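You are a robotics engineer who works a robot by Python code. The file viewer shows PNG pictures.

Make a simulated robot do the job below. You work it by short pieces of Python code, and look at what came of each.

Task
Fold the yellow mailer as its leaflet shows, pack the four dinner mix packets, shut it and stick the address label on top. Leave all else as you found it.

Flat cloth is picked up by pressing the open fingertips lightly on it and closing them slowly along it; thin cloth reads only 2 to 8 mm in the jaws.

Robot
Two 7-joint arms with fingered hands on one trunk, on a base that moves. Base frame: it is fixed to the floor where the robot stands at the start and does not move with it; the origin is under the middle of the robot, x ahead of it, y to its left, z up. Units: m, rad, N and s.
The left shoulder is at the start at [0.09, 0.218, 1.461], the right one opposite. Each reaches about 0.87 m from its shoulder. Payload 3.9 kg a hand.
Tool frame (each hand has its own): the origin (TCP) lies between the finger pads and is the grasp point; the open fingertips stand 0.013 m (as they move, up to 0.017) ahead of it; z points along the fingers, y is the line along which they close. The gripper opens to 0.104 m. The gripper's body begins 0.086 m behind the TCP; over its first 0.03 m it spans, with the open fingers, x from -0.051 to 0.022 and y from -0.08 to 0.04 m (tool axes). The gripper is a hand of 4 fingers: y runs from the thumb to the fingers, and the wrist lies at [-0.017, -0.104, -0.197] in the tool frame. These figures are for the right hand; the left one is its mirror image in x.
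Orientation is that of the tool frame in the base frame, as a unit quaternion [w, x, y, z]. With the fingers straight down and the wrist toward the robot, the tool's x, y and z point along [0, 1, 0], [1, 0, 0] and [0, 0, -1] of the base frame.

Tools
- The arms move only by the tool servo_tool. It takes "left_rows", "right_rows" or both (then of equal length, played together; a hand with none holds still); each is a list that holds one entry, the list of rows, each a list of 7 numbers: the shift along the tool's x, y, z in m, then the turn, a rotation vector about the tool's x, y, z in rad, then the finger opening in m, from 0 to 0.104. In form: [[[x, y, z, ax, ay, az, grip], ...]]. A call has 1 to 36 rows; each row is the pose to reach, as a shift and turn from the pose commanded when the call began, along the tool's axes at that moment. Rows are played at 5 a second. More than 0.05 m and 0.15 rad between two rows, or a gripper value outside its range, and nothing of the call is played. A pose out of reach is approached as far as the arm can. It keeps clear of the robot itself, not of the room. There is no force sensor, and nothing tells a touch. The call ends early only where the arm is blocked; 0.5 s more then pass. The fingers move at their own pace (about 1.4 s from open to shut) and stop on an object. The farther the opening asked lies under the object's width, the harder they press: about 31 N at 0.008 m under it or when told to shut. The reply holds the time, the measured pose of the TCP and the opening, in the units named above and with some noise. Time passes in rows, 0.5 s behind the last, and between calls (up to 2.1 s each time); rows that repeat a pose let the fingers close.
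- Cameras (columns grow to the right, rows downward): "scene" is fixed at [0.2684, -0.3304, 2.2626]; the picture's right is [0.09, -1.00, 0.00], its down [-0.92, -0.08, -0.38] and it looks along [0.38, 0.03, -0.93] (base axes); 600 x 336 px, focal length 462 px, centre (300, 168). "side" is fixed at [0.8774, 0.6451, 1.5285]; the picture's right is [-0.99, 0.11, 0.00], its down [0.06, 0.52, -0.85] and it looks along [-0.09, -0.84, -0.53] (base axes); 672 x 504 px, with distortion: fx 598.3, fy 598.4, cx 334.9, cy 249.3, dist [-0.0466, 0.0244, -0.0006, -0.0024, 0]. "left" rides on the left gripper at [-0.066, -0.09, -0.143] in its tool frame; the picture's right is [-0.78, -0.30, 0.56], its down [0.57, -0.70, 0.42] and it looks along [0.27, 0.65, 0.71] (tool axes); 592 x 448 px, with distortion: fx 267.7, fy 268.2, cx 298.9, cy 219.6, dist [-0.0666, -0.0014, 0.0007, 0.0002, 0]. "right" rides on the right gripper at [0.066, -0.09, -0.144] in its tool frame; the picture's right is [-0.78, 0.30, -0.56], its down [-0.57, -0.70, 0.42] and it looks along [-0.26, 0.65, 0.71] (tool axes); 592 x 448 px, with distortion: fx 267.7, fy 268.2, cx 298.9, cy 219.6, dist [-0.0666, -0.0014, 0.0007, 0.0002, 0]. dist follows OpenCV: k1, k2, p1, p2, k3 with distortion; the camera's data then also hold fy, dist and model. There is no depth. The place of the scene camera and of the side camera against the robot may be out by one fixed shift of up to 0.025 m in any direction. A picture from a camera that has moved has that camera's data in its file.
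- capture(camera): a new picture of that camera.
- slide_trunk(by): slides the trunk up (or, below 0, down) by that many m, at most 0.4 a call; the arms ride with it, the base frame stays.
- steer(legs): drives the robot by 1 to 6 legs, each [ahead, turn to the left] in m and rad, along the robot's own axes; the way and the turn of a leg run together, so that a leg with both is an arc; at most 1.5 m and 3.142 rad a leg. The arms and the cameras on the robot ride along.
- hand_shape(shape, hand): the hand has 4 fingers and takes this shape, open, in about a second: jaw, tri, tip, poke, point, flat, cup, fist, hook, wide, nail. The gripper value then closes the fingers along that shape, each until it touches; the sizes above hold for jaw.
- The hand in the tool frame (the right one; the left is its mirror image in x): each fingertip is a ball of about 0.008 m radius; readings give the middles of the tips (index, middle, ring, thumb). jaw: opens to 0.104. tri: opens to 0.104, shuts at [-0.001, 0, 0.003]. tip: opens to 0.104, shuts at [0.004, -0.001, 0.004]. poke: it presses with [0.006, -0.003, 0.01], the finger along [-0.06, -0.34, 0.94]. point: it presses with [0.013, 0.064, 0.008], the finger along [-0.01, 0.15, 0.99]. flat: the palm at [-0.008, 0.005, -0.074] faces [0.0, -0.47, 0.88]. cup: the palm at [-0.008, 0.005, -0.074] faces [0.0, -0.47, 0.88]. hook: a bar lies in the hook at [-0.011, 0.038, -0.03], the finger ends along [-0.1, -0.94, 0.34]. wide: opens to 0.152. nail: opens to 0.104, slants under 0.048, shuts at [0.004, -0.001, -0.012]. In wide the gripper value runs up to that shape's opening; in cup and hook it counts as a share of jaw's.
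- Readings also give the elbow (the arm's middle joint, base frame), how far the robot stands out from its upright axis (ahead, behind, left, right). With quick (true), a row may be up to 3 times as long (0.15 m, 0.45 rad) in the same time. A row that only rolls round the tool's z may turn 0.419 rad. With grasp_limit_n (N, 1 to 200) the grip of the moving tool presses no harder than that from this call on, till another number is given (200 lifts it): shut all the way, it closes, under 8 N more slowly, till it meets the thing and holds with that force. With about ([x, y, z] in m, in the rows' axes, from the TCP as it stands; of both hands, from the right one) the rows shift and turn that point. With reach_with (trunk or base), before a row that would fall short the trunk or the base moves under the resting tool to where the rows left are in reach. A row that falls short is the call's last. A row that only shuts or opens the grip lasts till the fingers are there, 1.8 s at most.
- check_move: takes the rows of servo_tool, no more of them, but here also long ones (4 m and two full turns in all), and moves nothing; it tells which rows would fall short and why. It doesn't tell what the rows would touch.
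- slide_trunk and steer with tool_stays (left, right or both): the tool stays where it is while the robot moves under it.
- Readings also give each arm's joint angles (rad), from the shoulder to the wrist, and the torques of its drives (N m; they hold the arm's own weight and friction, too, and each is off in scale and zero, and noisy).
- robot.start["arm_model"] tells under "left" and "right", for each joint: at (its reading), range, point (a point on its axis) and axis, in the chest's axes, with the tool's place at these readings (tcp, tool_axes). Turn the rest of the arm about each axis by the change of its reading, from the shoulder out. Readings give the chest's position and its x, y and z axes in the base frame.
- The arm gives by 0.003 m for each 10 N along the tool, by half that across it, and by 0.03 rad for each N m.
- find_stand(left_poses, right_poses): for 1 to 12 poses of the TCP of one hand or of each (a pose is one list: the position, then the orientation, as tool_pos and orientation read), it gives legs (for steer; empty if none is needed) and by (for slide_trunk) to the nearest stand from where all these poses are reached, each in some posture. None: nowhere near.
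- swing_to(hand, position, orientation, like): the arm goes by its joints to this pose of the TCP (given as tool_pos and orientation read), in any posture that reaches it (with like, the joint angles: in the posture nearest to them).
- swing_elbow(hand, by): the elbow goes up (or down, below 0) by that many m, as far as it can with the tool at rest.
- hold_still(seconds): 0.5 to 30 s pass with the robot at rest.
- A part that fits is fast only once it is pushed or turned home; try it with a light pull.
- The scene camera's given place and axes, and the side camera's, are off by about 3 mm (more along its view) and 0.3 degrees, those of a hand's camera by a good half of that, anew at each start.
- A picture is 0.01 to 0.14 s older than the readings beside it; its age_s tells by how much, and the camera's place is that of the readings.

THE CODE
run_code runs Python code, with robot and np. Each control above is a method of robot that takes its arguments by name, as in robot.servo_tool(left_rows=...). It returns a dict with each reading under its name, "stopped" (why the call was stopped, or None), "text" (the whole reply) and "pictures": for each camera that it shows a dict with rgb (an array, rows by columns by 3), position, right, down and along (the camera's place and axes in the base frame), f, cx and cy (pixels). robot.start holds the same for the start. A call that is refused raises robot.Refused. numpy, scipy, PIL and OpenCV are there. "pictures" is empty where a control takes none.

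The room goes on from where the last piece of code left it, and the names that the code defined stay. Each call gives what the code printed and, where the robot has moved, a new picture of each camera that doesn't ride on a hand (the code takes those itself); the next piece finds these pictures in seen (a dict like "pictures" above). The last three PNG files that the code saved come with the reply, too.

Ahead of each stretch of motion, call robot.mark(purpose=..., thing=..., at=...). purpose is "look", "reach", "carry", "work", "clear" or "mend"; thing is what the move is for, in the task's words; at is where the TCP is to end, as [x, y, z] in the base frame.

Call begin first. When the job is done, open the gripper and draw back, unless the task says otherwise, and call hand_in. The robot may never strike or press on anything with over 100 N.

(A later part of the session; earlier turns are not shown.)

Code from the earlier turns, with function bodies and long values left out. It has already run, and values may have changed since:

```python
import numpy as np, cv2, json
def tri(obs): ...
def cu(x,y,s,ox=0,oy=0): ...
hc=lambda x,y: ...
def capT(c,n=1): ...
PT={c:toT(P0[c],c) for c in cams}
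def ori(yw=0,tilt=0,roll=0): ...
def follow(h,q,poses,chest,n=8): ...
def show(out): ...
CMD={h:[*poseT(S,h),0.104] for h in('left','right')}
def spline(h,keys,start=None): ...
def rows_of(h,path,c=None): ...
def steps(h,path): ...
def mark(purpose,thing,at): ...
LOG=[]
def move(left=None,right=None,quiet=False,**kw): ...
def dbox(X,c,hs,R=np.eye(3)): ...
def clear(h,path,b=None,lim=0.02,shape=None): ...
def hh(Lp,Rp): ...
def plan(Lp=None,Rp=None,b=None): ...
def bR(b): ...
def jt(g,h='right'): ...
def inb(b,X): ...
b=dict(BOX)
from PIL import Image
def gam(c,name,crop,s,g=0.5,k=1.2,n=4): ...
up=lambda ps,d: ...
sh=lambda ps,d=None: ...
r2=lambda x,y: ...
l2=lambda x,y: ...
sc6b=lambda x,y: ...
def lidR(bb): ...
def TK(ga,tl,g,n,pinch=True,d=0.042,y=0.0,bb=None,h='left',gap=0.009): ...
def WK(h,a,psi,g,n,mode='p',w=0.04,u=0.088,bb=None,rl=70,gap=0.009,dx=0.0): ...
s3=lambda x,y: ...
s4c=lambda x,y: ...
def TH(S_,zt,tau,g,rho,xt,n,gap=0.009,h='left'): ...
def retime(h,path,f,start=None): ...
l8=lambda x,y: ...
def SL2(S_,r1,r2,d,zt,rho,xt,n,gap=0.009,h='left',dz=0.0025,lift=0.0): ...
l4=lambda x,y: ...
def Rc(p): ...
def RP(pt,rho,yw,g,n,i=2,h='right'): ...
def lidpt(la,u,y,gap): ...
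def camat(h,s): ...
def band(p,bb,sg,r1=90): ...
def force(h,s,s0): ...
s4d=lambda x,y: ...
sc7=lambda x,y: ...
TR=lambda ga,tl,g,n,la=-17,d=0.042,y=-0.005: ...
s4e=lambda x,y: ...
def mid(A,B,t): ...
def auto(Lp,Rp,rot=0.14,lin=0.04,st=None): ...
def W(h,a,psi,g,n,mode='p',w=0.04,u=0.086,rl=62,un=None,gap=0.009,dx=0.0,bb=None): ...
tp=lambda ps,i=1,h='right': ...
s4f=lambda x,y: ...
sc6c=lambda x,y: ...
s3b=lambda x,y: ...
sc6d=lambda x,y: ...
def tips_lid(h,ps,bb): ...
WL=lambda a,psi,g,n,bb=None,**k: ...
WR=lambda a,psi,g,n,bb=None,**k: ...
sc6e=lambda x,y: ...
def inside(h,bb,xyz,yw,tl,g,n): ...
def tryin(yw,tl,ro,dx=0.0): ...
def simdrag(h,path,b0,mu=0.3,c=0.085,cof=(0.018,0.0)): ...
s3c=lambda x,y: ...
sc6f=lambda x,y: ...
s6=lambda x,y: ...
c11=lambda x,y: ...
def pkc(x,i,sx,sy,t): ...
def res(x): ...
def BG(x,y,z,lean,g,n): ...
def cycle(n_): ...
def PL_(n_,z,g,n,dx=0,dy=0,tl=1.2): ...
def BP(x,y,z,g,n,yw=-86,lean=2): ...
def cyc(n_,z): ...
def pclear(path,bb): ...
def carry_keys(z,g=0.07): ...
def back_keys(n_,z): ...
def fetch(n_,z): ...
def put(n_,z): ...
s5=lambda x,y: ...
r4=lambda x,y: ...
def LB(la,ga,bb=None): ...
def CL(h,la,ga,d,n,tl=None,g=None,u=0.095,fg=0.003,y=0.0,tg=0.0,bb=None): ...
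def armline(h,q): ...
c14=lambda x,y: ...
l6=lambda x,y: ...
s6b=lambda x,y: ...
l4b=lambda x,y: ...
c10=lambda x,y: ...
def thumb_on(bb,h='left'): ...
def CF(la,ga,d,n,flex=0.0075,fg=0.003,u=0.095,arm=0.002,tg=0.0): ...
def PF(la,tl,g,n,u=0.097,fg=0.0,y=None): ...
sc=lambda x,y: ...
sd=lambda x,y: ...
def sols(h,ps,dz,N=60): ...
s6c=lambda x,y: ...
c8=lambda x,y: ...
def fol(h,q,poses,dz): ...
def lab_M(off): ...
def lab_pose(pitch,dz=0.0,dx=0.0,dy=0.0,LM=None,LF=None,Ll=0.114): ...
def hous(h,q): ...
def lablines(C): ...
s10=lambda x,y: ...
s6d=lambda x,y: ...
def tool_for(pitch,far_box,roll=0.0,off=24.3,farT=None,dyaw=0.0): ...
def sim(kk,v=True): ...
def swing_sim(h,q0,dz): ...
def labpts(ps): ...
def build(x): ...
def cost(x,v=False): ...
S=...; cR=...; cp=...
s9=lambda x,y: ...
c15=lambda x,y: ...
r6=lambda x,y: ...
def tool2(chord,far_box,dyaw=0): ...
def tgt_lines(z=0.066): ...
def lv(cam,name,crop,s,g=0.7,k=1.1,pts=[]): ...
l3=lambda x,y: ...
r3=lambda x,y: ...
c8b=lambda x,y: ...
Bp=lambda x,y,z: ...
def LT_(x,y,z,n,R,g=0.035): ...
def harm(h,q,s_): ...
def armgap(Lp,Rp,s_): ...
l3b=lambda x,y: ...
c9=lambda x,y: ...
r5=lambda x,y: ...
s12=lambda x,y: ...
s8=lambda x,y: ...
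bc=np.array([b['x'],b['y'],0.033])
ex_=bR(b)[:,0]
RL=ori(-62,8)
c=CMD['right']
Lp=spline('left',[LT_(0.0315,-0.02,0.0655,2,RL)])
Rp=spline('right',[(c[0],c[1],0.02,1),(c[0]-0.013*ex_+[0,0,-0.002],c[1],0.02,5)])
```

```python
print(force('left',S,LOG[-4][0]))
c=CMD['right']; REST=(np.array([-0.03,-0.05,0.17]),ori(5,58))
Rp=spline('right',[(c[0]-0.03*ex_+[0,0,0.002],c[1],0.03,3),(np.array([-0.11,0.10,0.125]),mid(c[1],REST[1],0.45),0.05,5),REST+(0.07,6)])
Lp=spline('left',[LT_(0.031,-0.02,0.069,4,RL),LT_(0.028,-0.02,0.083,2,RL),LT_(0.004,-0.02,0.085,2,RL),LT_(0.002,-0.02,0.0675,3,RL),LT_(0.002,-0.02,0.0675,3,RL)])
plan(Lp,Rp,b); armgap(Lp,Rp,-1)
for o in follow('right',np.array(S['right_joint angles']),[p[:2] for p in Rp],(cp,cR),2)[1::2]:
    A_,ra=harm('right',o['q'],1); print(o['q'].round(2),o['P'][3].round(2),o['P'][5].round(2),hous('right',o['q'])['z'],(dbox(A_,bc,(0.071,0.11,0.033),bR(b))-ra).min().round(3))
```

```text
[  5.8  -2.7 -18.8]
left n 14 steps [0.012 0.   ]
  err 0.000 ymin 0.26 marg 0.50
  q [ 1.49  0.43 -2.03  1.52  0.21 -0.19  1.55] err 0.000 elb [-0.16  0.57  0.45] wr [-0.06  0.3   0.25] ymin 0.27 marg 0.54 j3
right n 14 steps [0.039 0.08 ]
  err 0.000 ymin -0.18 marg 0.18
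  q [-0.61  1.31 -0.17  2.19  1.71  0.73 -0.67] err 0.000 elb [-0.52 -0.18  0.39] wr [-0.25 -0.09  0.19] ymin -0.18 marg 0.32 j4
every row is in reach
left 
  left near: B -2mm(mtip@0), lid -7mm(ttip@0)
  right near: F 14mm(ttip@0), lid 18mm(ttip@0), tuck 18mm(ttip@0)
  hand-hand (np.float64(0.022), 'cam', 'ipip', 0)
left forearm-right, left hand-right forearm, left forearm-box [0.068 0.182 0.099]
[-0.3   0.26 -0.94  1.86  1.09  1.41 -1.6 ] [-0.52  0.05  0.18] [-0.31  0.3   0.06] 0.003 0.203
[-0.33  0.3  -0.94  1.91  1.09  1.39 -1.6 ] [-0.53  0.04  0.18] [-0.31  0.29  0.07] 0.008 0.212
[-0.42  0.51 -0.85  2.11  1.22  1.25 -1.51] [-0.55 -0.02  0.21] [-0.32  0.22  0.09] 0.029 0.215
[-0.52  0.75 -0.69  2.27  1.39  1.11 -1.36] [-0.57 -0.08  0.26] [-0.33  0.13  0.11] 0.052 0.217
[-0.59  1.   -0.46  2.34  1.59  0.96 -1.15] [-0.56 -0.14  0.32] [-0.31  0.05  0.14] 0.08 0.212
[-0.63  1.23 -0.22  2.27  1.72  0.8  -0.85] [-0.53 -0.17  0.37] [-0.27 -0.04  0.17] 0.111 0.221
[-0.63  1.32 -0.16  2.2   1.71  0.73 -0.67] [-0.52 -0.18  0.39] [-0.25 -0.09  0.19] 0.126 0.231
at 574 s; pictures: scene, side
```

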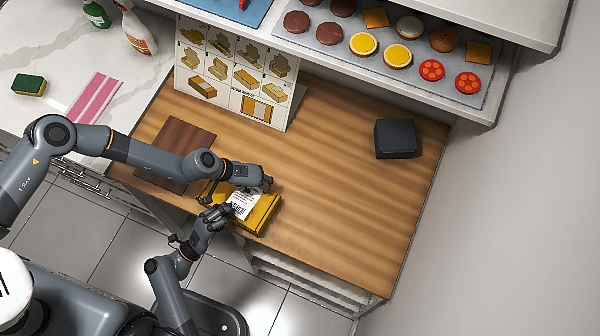

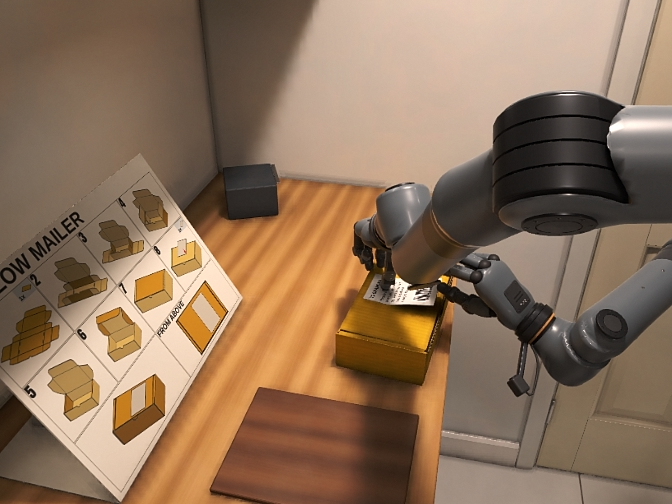

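```python
REST=(np.array([-0.02,0.0,0.17]),ori(-3,60))
Rp=spline('right',[(c[0]-0.03*ex_+[0,0,0.002],c[1],0.03,3),(np.array([-0.105,0.11,0.125]),mid(c[1],REST[1],0.45),0.05,5),REST+(0.07,6)])
Lp=spline('left',[LT_(0.031,-0.02,0.069,4,RL),LT_(0.028,-0.02,0.083,2,RL),LT_(0.004,-0.02,0.085,2,RL),LT_(0.002,-0.02,0.0665,3,RL),LT_(0.002,-0.02,0.0665,3,RL)])
bst=clear('right',Rp,b); oo=follow('right',np.array(S['right_joint angles']),[p[:2] for p in Rp],(cp,cR),2); show(oo[-1:]); hh(Lp,Rp)
assert all(v[0]>0.01 for v in bst.values()) and min(o['ymin'] for o in oo)>-0.17
mark('work','address label',Lp[-1][0])
move(Lp,Rp)
lv('left','o1.png',(220,100,592,448),3); gam('side','o2.png',(330,240,470,330),8,0.6,1.1,16); gam('right','o3.png',(0,0,592,448),2,0.6,1.1,8)
```

```text
right near: F 14mm(ttip@0), lid 18mm(ttip@0), tuck 18mm(ttip@0)
  q [-0.51  1.07 -0.22  2.29  1.9   0.75 -1.1 ] err 0.000 elb [-0.53 -0.15  0.33] wr [-0.24 -0.01  0.18] ymin -0.15 marg 0.23 j4
  hand-hand (np.float64(0.022), 'cam', 'ipip', 0)
t 578.1 stopped None chest [-0.531  0.319  0.457]
left tri [-0.0105  0.1798  0.0781] [-62.    7.6   0.3] w 0.0368 dev [-1.3  0.6  5.7] [ 0.5 -0.1  0.1] elb [-0.16  0.57  0.45] q [1.518, 0.442, -2.033, 1.55, 0.229, -0.201, 1.543]
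   tips [[-0.0064, 0.1529, 0.0777], [0.0112, 0.1621, 0.078], [0.0099, 0.2059, 0.1304], [-0.0222, 0.2017, 0.0734]]
right tri [-0.0198 -0.0015  0.1736] [-2.5 60.2 -0.9] w 0.0705 dev [ 0.2 -1.5  3.6] [-0.4 -0.2 -0.2] elb [-0.53 -0.15  0.33] q [-0.51, 1.065, -0.204, 2.288, 1.911, 0.74, -1.122]
   tips [[0.0056, 0.0084, 0.2083], [0.0046, -0.0137, 0.2093], [-0.0708, -0.0286, 0.1951], [-0.0386, -0.001, 0.1344]]
at 578 s; pictures: scene, side, o1.png, o2.png, o3.png
```

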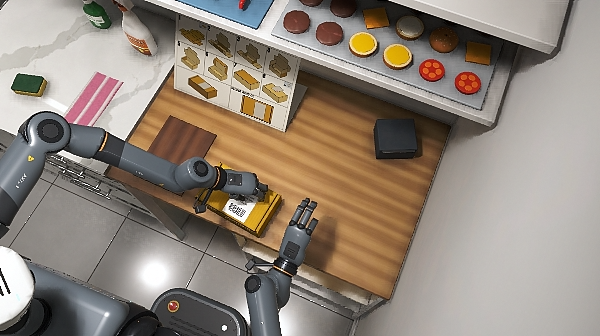

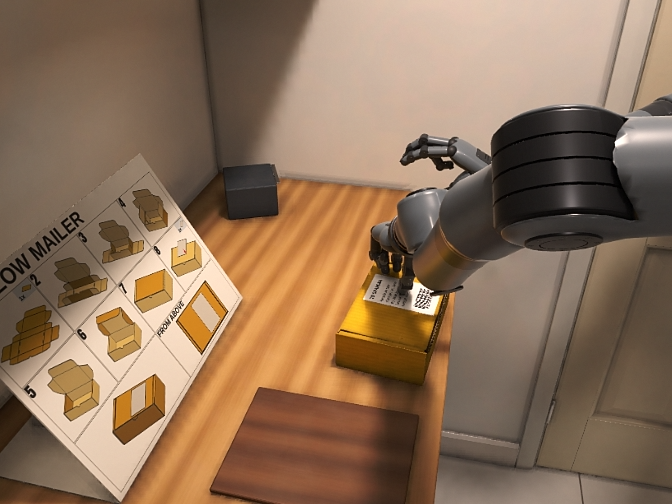

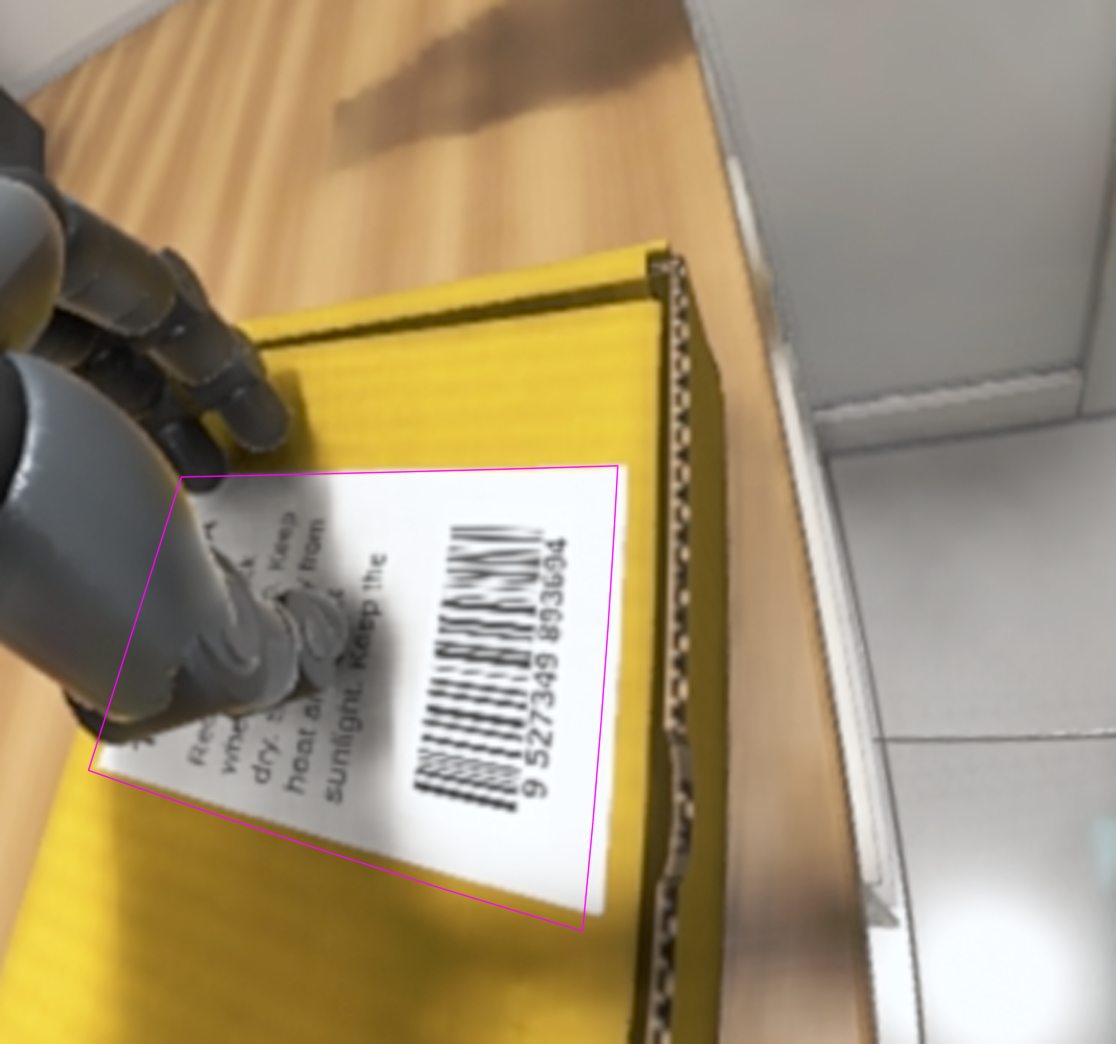

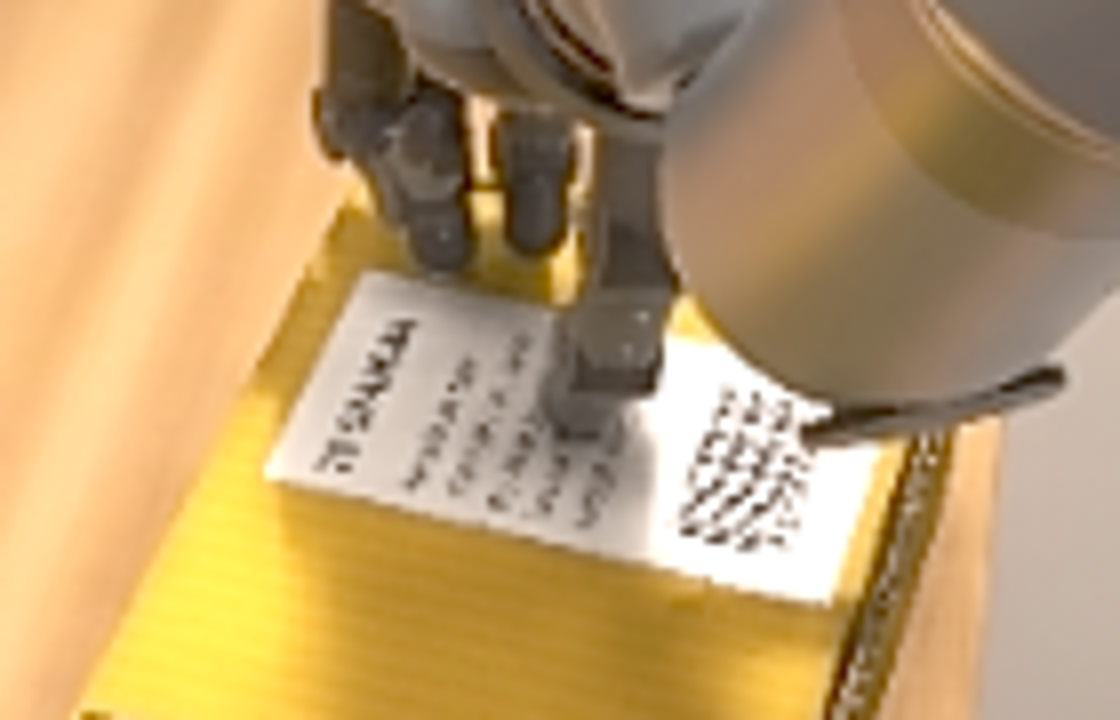

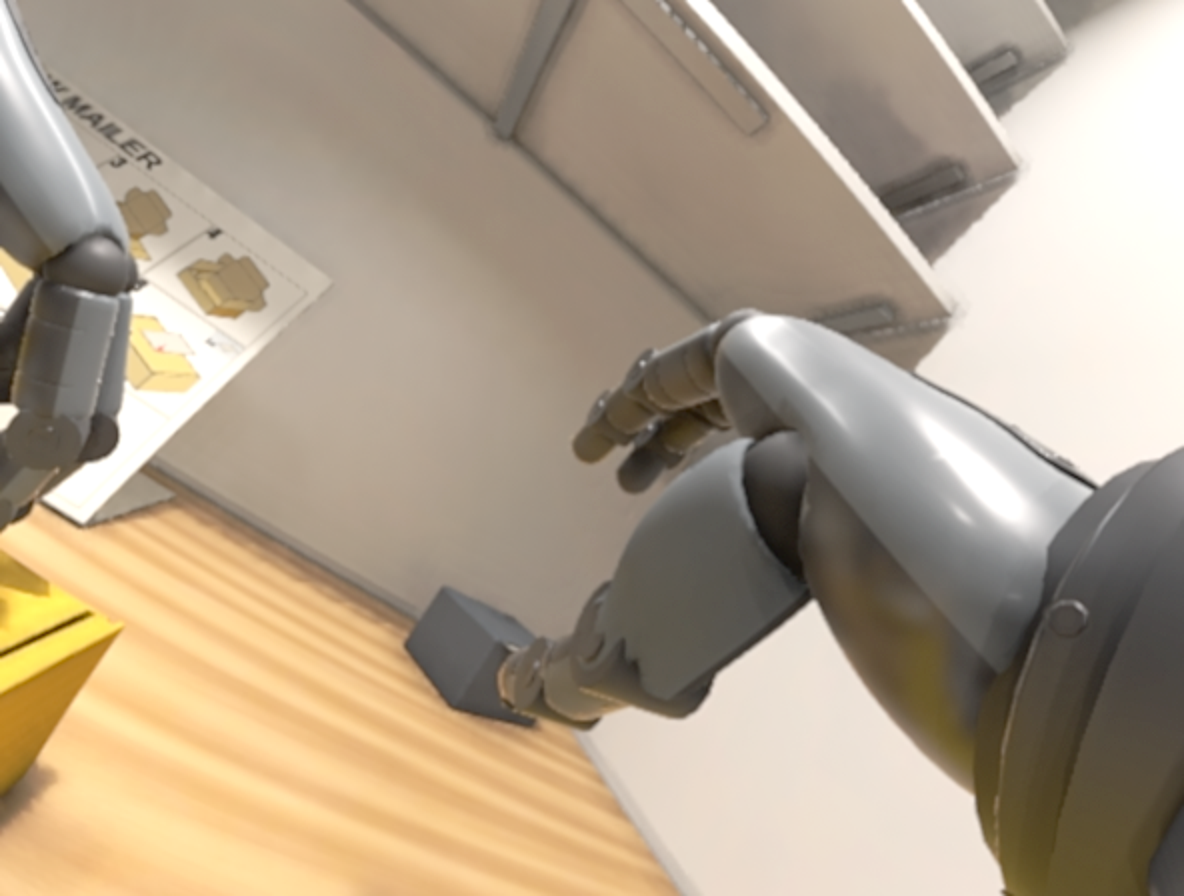

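```python
Lp=spline('left',[LT_(0.0,-0.02,0.082,2,RL),LT_(-0.036,-0.02,0.083,2,RL),LT_(-0.038,-0.02,0.064,3,RL),LT_(-0.038,-0.02,0.064,3,RL)])
oo=follow('left',np.array(S['left_joint angles']),[p[:2] for p in Lp],(cp,cR),2); show(oo[-1:]); hh(Lp,[CMD['right']])
mark('work','address label',Lp[-1][0])
move(Lp)
lv('left','o1.png',(170,100,542,448),3); gam('side','o2.png',(330,240,470,330),8,0.6,1.1,16)
```

```text
q [ 1.45  0.49 -2.    1.68  0.14 -0.31  1.56] err 0.000 elb [-0.16  0.59  0.44] wr [-0.1   0.31  0.25] ymin 0.27 marg 0.56 j3
  hand-hand (np.float64(0.119), 'ipip', 'td', 3)
t 580.1 stopped None chest [-0.531  0.32   0.459]
left tri [-0.0501  0.1839  0.0781] [-62.    7.7   0.3] w 0.0357 dev [-1.1  0.1  8.2] [ 0.4 -0.1  0.1] elb [-0.16  0.59  0.45] q [1.496, 0.489, -2.032, 1.684, 0.12, -0.3, 1.614]
   tips [[-0.0459, 0.157, 0.0777], [-0.0284, 0.1661, 0.078], [-0.0297, 0.2101, 0.1304], [-0.0612, 0.2051, 0.0726]]
right tri [-0.0196 -0.0014  0.1737] [-2.5 60.2 -0.9] w 0.0705 dev [ 0.4 -1.4  3.7] [-0.4 -0.2 -0.2] elb [-0.53 -0.15  0.33] q [-0.508, 1.061, -0.209, 2.283, 1.902, 0.74, -1.117]
   tips [[0.0058, 0.0086, 0.2084], [0.0047, -0.0135, 0.2094], [-0.0706, -0.0285, 0.1952], [-0.0385, -0.0008, 0.1345]]
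at 580 s; pictures: scene, side, o1.png, o2.png
```

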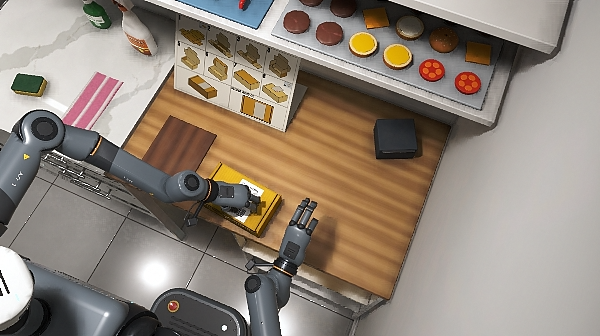

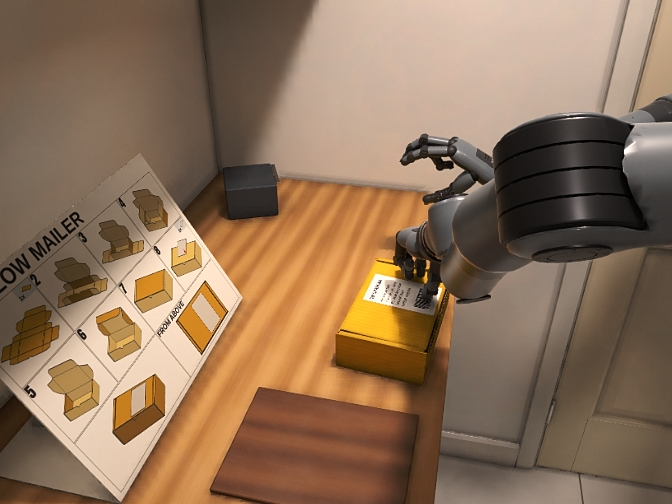

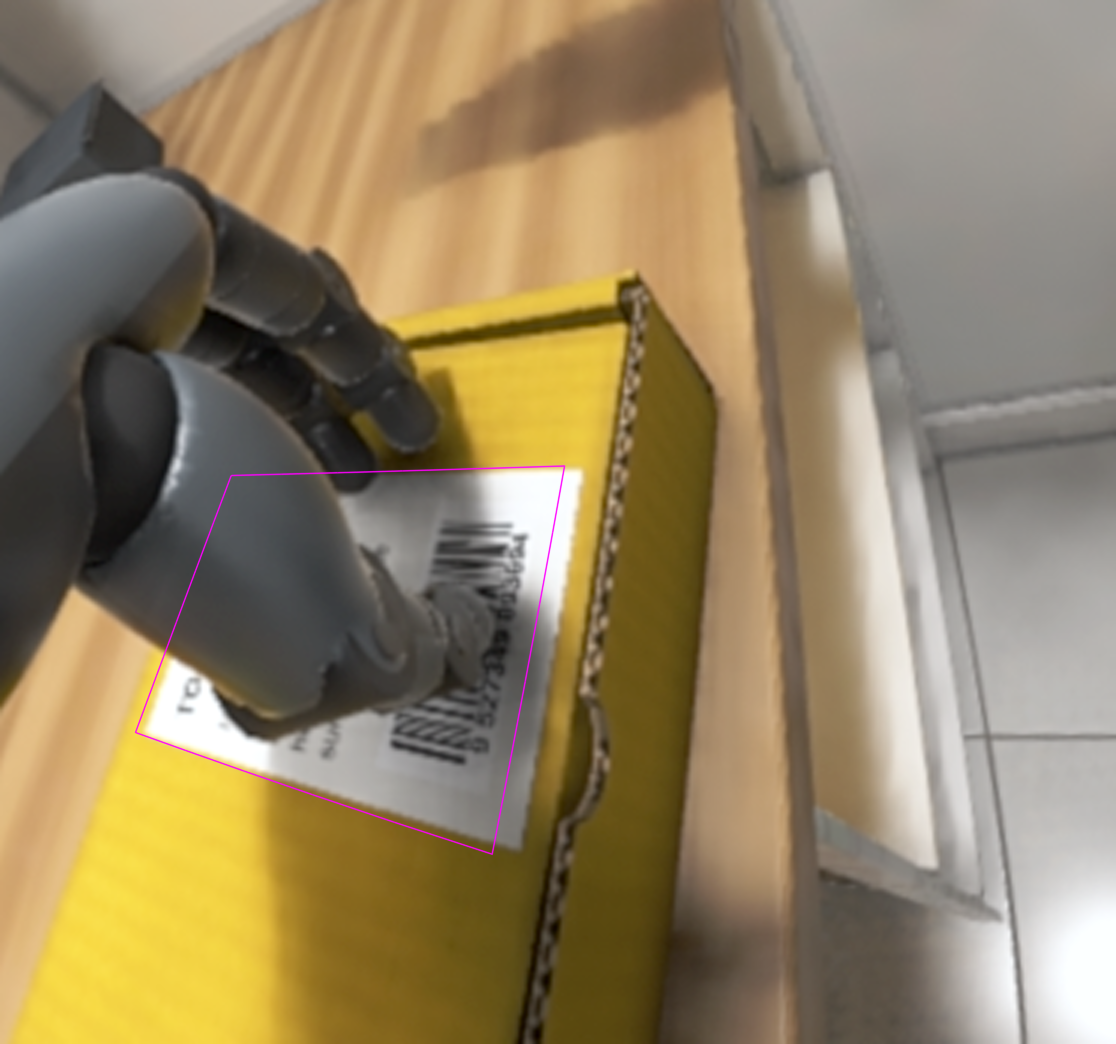

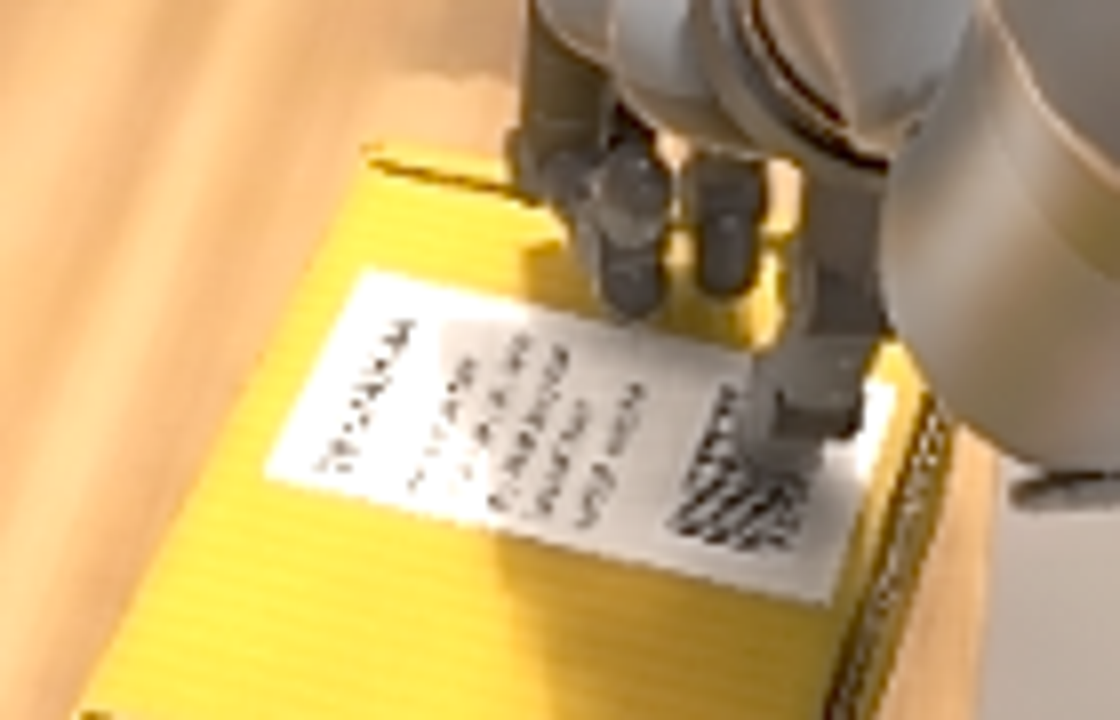

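```python
REL=(np.array([-0.02,0.38,0.22]),ori(-45,14))
Lp=spline('left',[LT_(-0.035,-0.02,0.083,2,RL),LT_(0.039,-0.02,0.086,3,RL),LT_(0.043,-0.02,0.066,3,RL),LT_(0.043,-0.02,0.066,3,RL)])
print(steps('left',Lp),[round(inb(b,p+R@jt(g,'left')[3])[2],3) for p,R,g in Lp])
mark('work','address label',Lp[-1][0])
move(Lp)
k=LT_(0.041,-0.018,0.10,3,RL)
Lp=spline('left',[k,REL+(0.08,8)]); _=clear('left',Lp[1:],b); oo=follow('left',np.array(S['left_joint angles']),[p[:2] for p in Lp],(cp,cR),2); show(oo[-1:]); print(steps('left',Lp))
if not S['stopped'] and all(v[0]>0.005 for v in _.values()) and max(o['e'] for o in oo)<0.001:
    mark('clear','yellow mailer',REL[0])
    move(Lp)
gam('left','o1.png',(0,0,592,448),2,0.7,1.1,12); gam('side','o2.png',(320,240,470,395),6,0.8,1.1,16); gam('scene','o3.png',(185,150,305,250),8,1.0,1.0,16)
```

```text
(np.float64(0.03448907043448733), 0.0) [np.float64(0.073), np.float64(0.083), np.float64(0.085), np.float64(0.086), np.float64(0.086), np.float64(0.081), np.float64(0.071), np.float64(0.066), np.float64(0.066), np.float64(0.066), np.float64(0.066)]
t 582.6 stopped None chest [-0.532  0.32   0.46 ]
left tri [0.0315 0.1746 0.0803] [-62.    7.7   0.3] w 0.035 dev [0.  0.1 8.4] [ 0.4 -0.1  0.1] elb [-0.16  0.55  0.45] q [1.55, 0.358, -2.082, 1.363, 0.298, -0.068, 1.548]
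   tips [[0.0356, 0.1477, 0.0799], [0.0532, 0.1568, 0.0802], [0.0519, 0.2008, 0.1326], [0.0202, 0.1961, 0.0743]]
right tri [-0.0191 -0.0014  0.1744] [-2.5 60.2 -0.9] w 0.0705 dev [ 0.9 -1.4  4.4] [-0.4 -0.2 -0.2] elb [-0.53 -0.15  0.33] q [-0.508, 1.061, -0.209, 2.283, 1.902, 0.74, -1.117]
   tips [[0.0063, 0.0085, 0.2091], [0.0053, -0.0135, 0.2101], [-0.0701, -0.0285, 0.1959], [-0.038, -0.0008, 0.1352]]
  left near: B 17mm(itip@0), lid 13mm(ttip@0)
  q [ 1.67  1.28 -2.09  2.21  0.08 -0.29  1.62] err 0.000 elb [-0.27  0.76  0.55] wr [-0.11  0.5   0.39] ymin 0.46 marg 0.30 j4
(np.float64(0.04256950938835794), 0.05774310292837831)
t 585.3 stopped None chest [-0.528  0.319  0.456]
left tri [-0.0213  0.3784  0.2203] [-45.3  13.9   0.1] w 0.0804 dev [-1.3 -1.6  0.3] [ 0.1 -0.  -0.3] elb [-0.27  0.76  0.55] q [1.677, 1.279, -2.089, 2.213, 0.08, -0.293, 1.62]
   tips [[0.004, 0.3377, 0.2275], [0.0208, 0.3523, 0.2284], [-0.0131, 0.4134, 0.2707], [-0.0536, 0.4114, 0.206]]
right tri [-0.0178 -0.0032  0.1719] [-2.6 60.  -0.7] w 0.0705 dev [ 2.2 -3.2  1.9] [-0.3  0.1 -0.1] elb [-0.53 -0.15  0.33] q [-0.511, 1.066, -0.202, 2.29, 1.915, 0.74, -1.122]
   tips [[0.0077, 0.0067, 0.2065], [0.0067, -0.0154, 0.2074], [-0.0687, -0.0304, 0.1935], [-0.0369, -0.0026, 0.1328]]
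at 585 s; pictures: scene, side, o1.png, o2.png, o3.png
```

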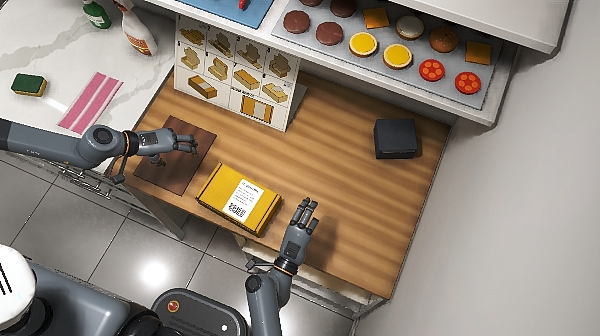

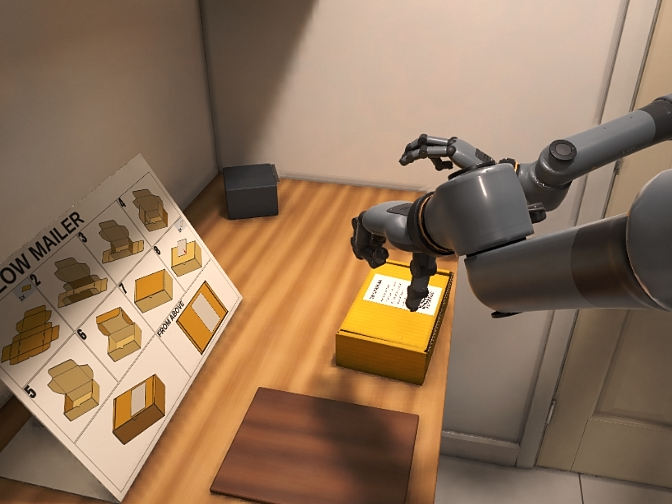

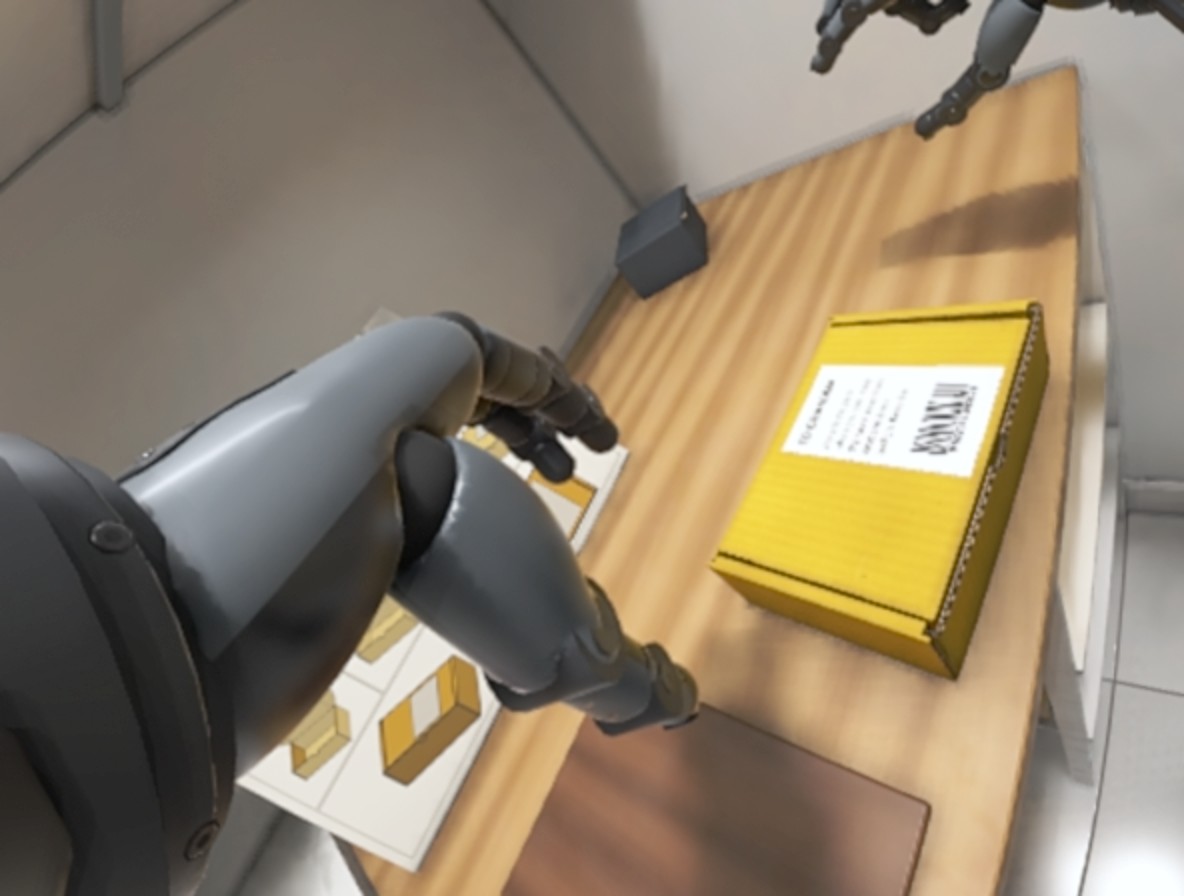

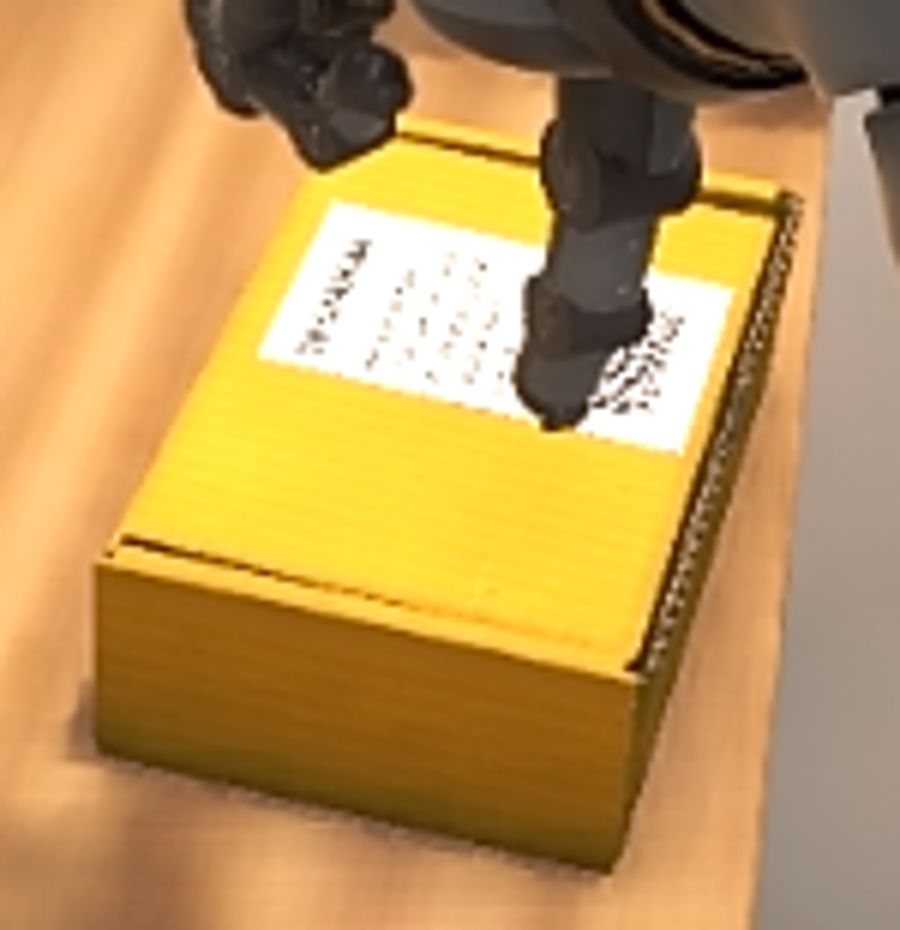

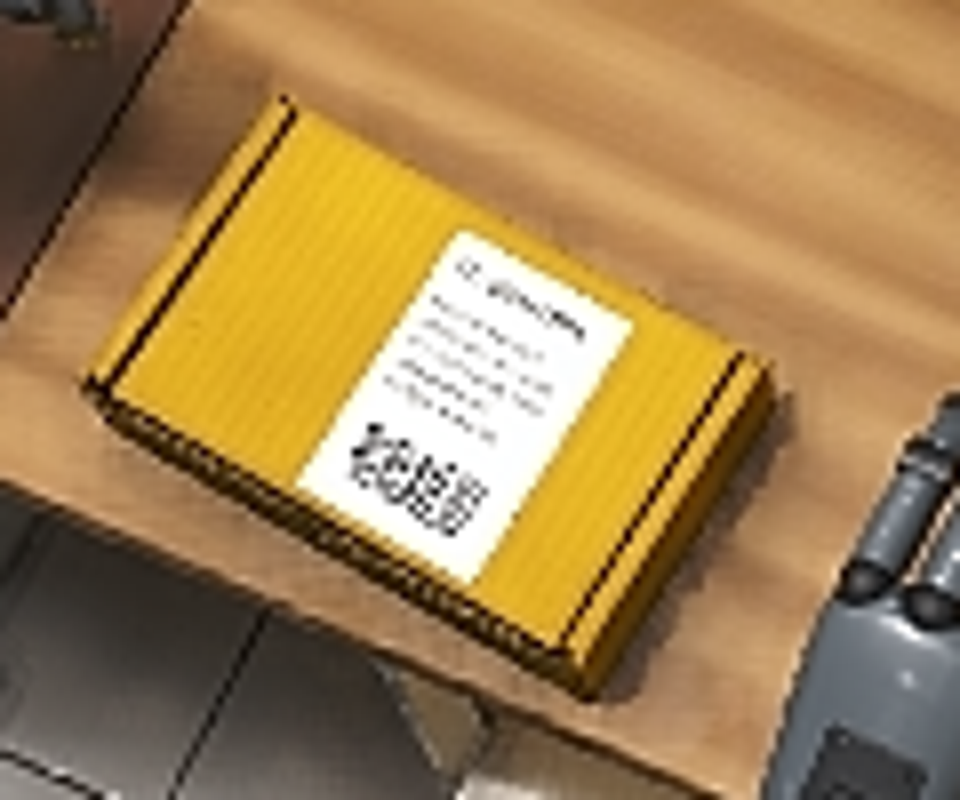

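```python
c8c=lambda x,y: cu(x,y,8,185,150); s6e=lambda x,y: cu(x,y,6,320,240)
for k,obs in [('BL',[(PT['left'],hc(781,451)),(PT['scene'],c8c(461,226)),(PT['side'],s6e(258,357))]),('BR',[(PT['left'],hc(821,365)),(PT['scene'],c8c(634,322)),(PT['side'],s6e(333,200))]),('FL',[(PT['left'],hc(971,478)),(PT['scene'],c8c(295,487)),(PT['side'],s6e(682,454))]),('FR',[(PT['left'],hc(1004,367)),(PT['scene'],c8c(466,587)),(PT['side'],s6e(734,289))])]:
    X,r=tri(obs); print(k,inb(b,X).round(4))
for cam,nm in(('scene','o1.png'),('side','o2.png')):
    a_=robot.start['pictures'][cam]['rgb'].astype(np.uint8); n_=capT(cam,4)['rgb'].astype(np.uint8)
    im=np.vstack([a_,n_]) if cam=='scene' else np.hstack([a_,n_]); s_=2 if cam=='scene' else 1
    Image.fromarray(im).resize((im.shape[1]*s_,im.shape[0]*s_),Image.BICUBIC).save(nm)
gam('left','o3.png',(340,135,540,350),5,0.8,1.0,16)
```

```text
BL [0.0551 0.019  0.0658]
BR [ 0.0565 -0.0576  0.0658]
FL [-0.0595  0.0171  0.0611]
FR [-0.0587 -0.0584  0.0618]
at 585 s; pictures: o1.png, o2.png, o3.png
```

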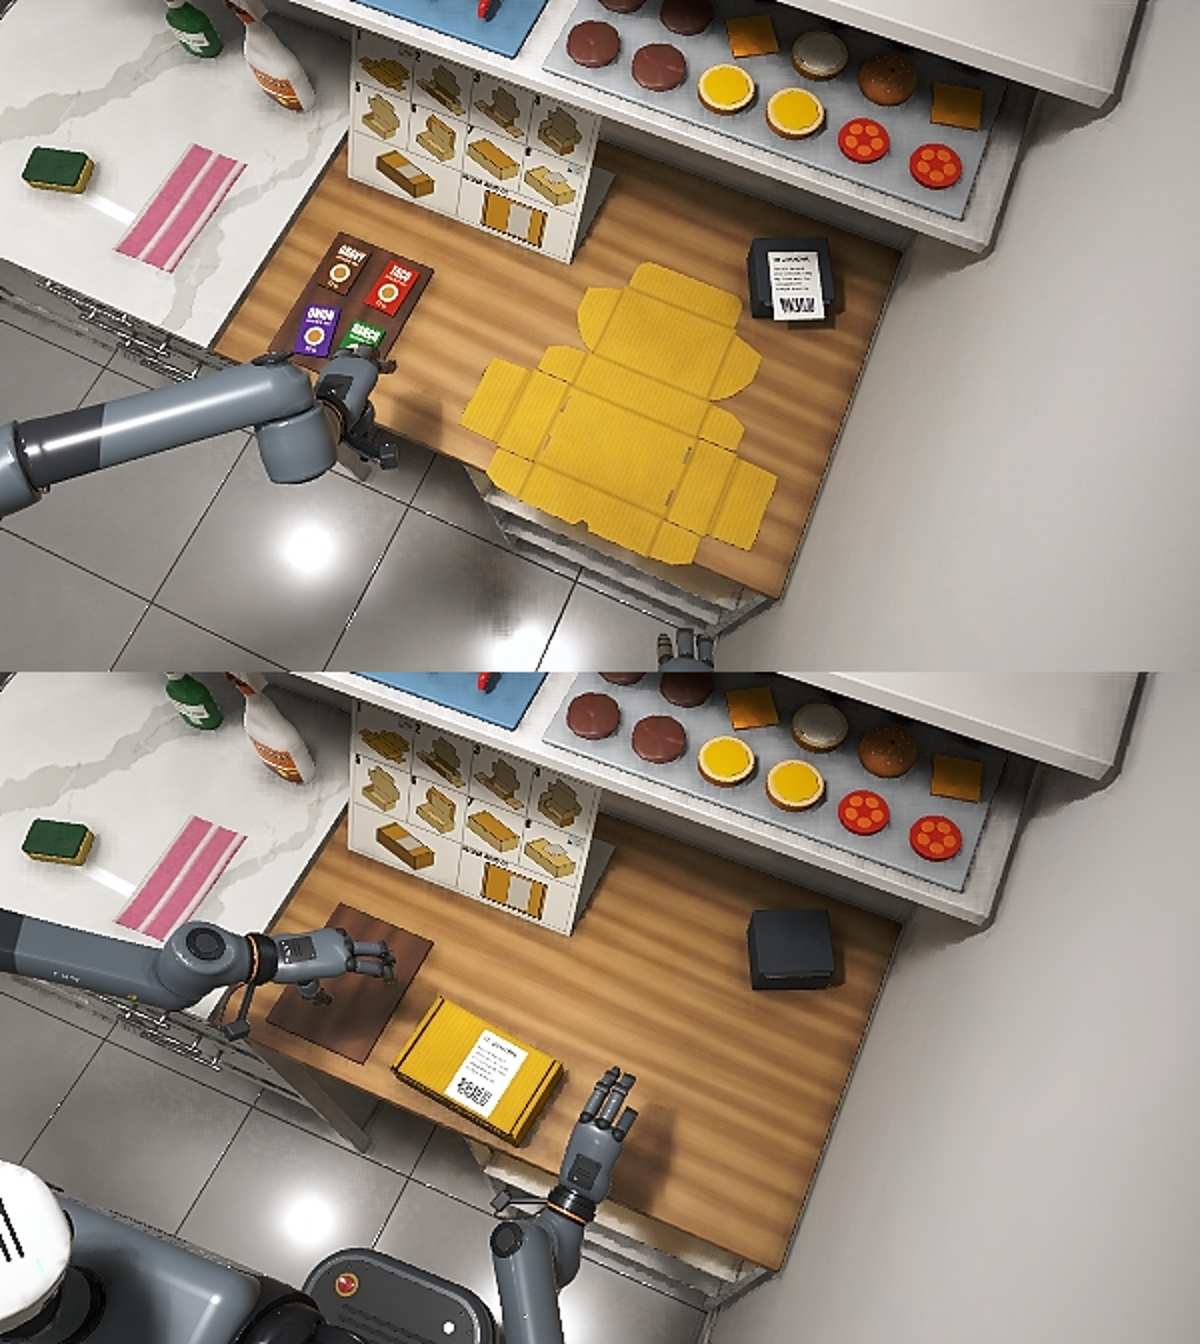

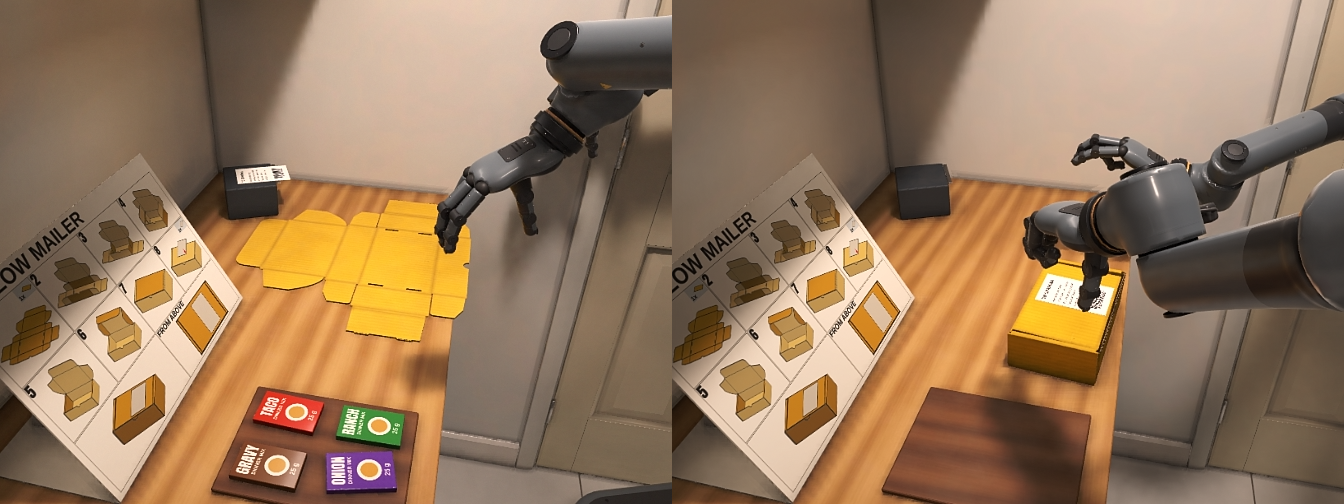

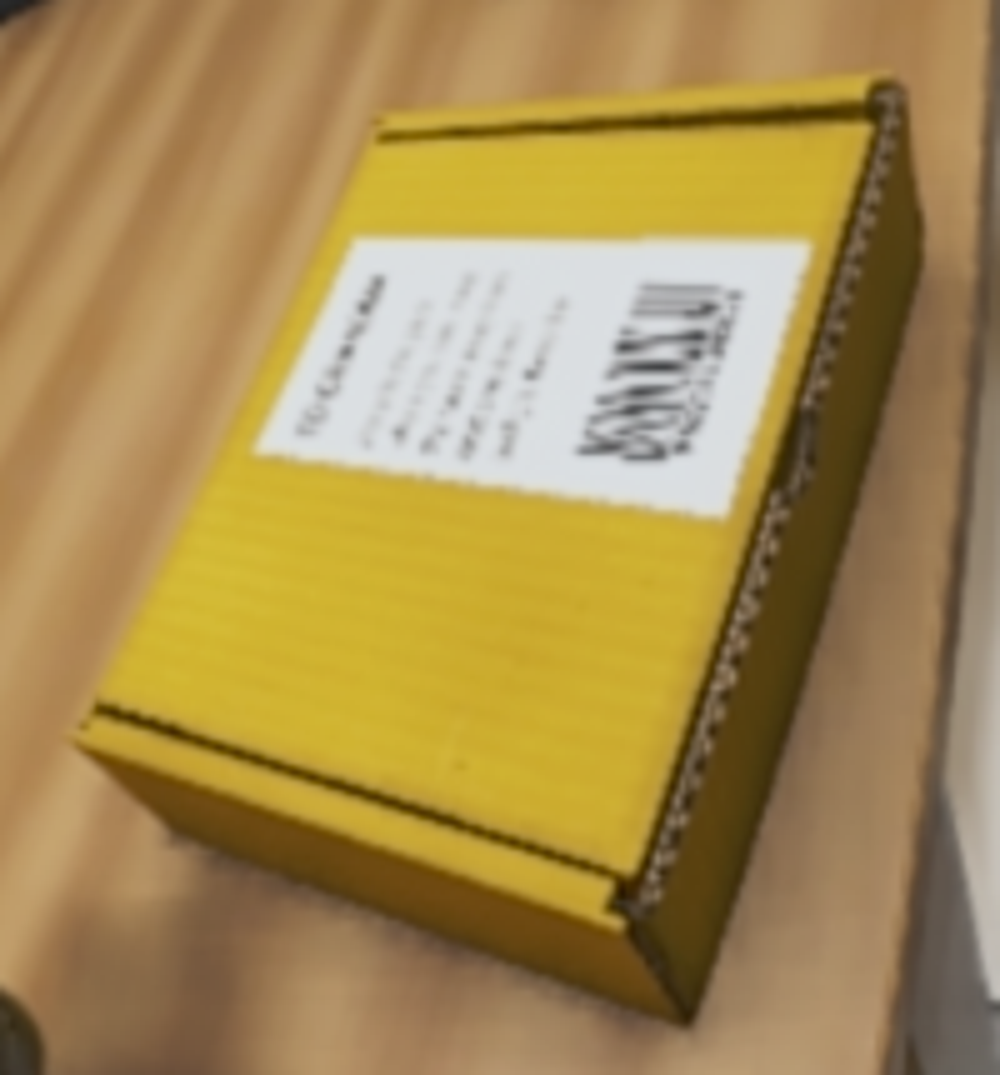

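Request:
hand_in()

```text
Handed in.
```

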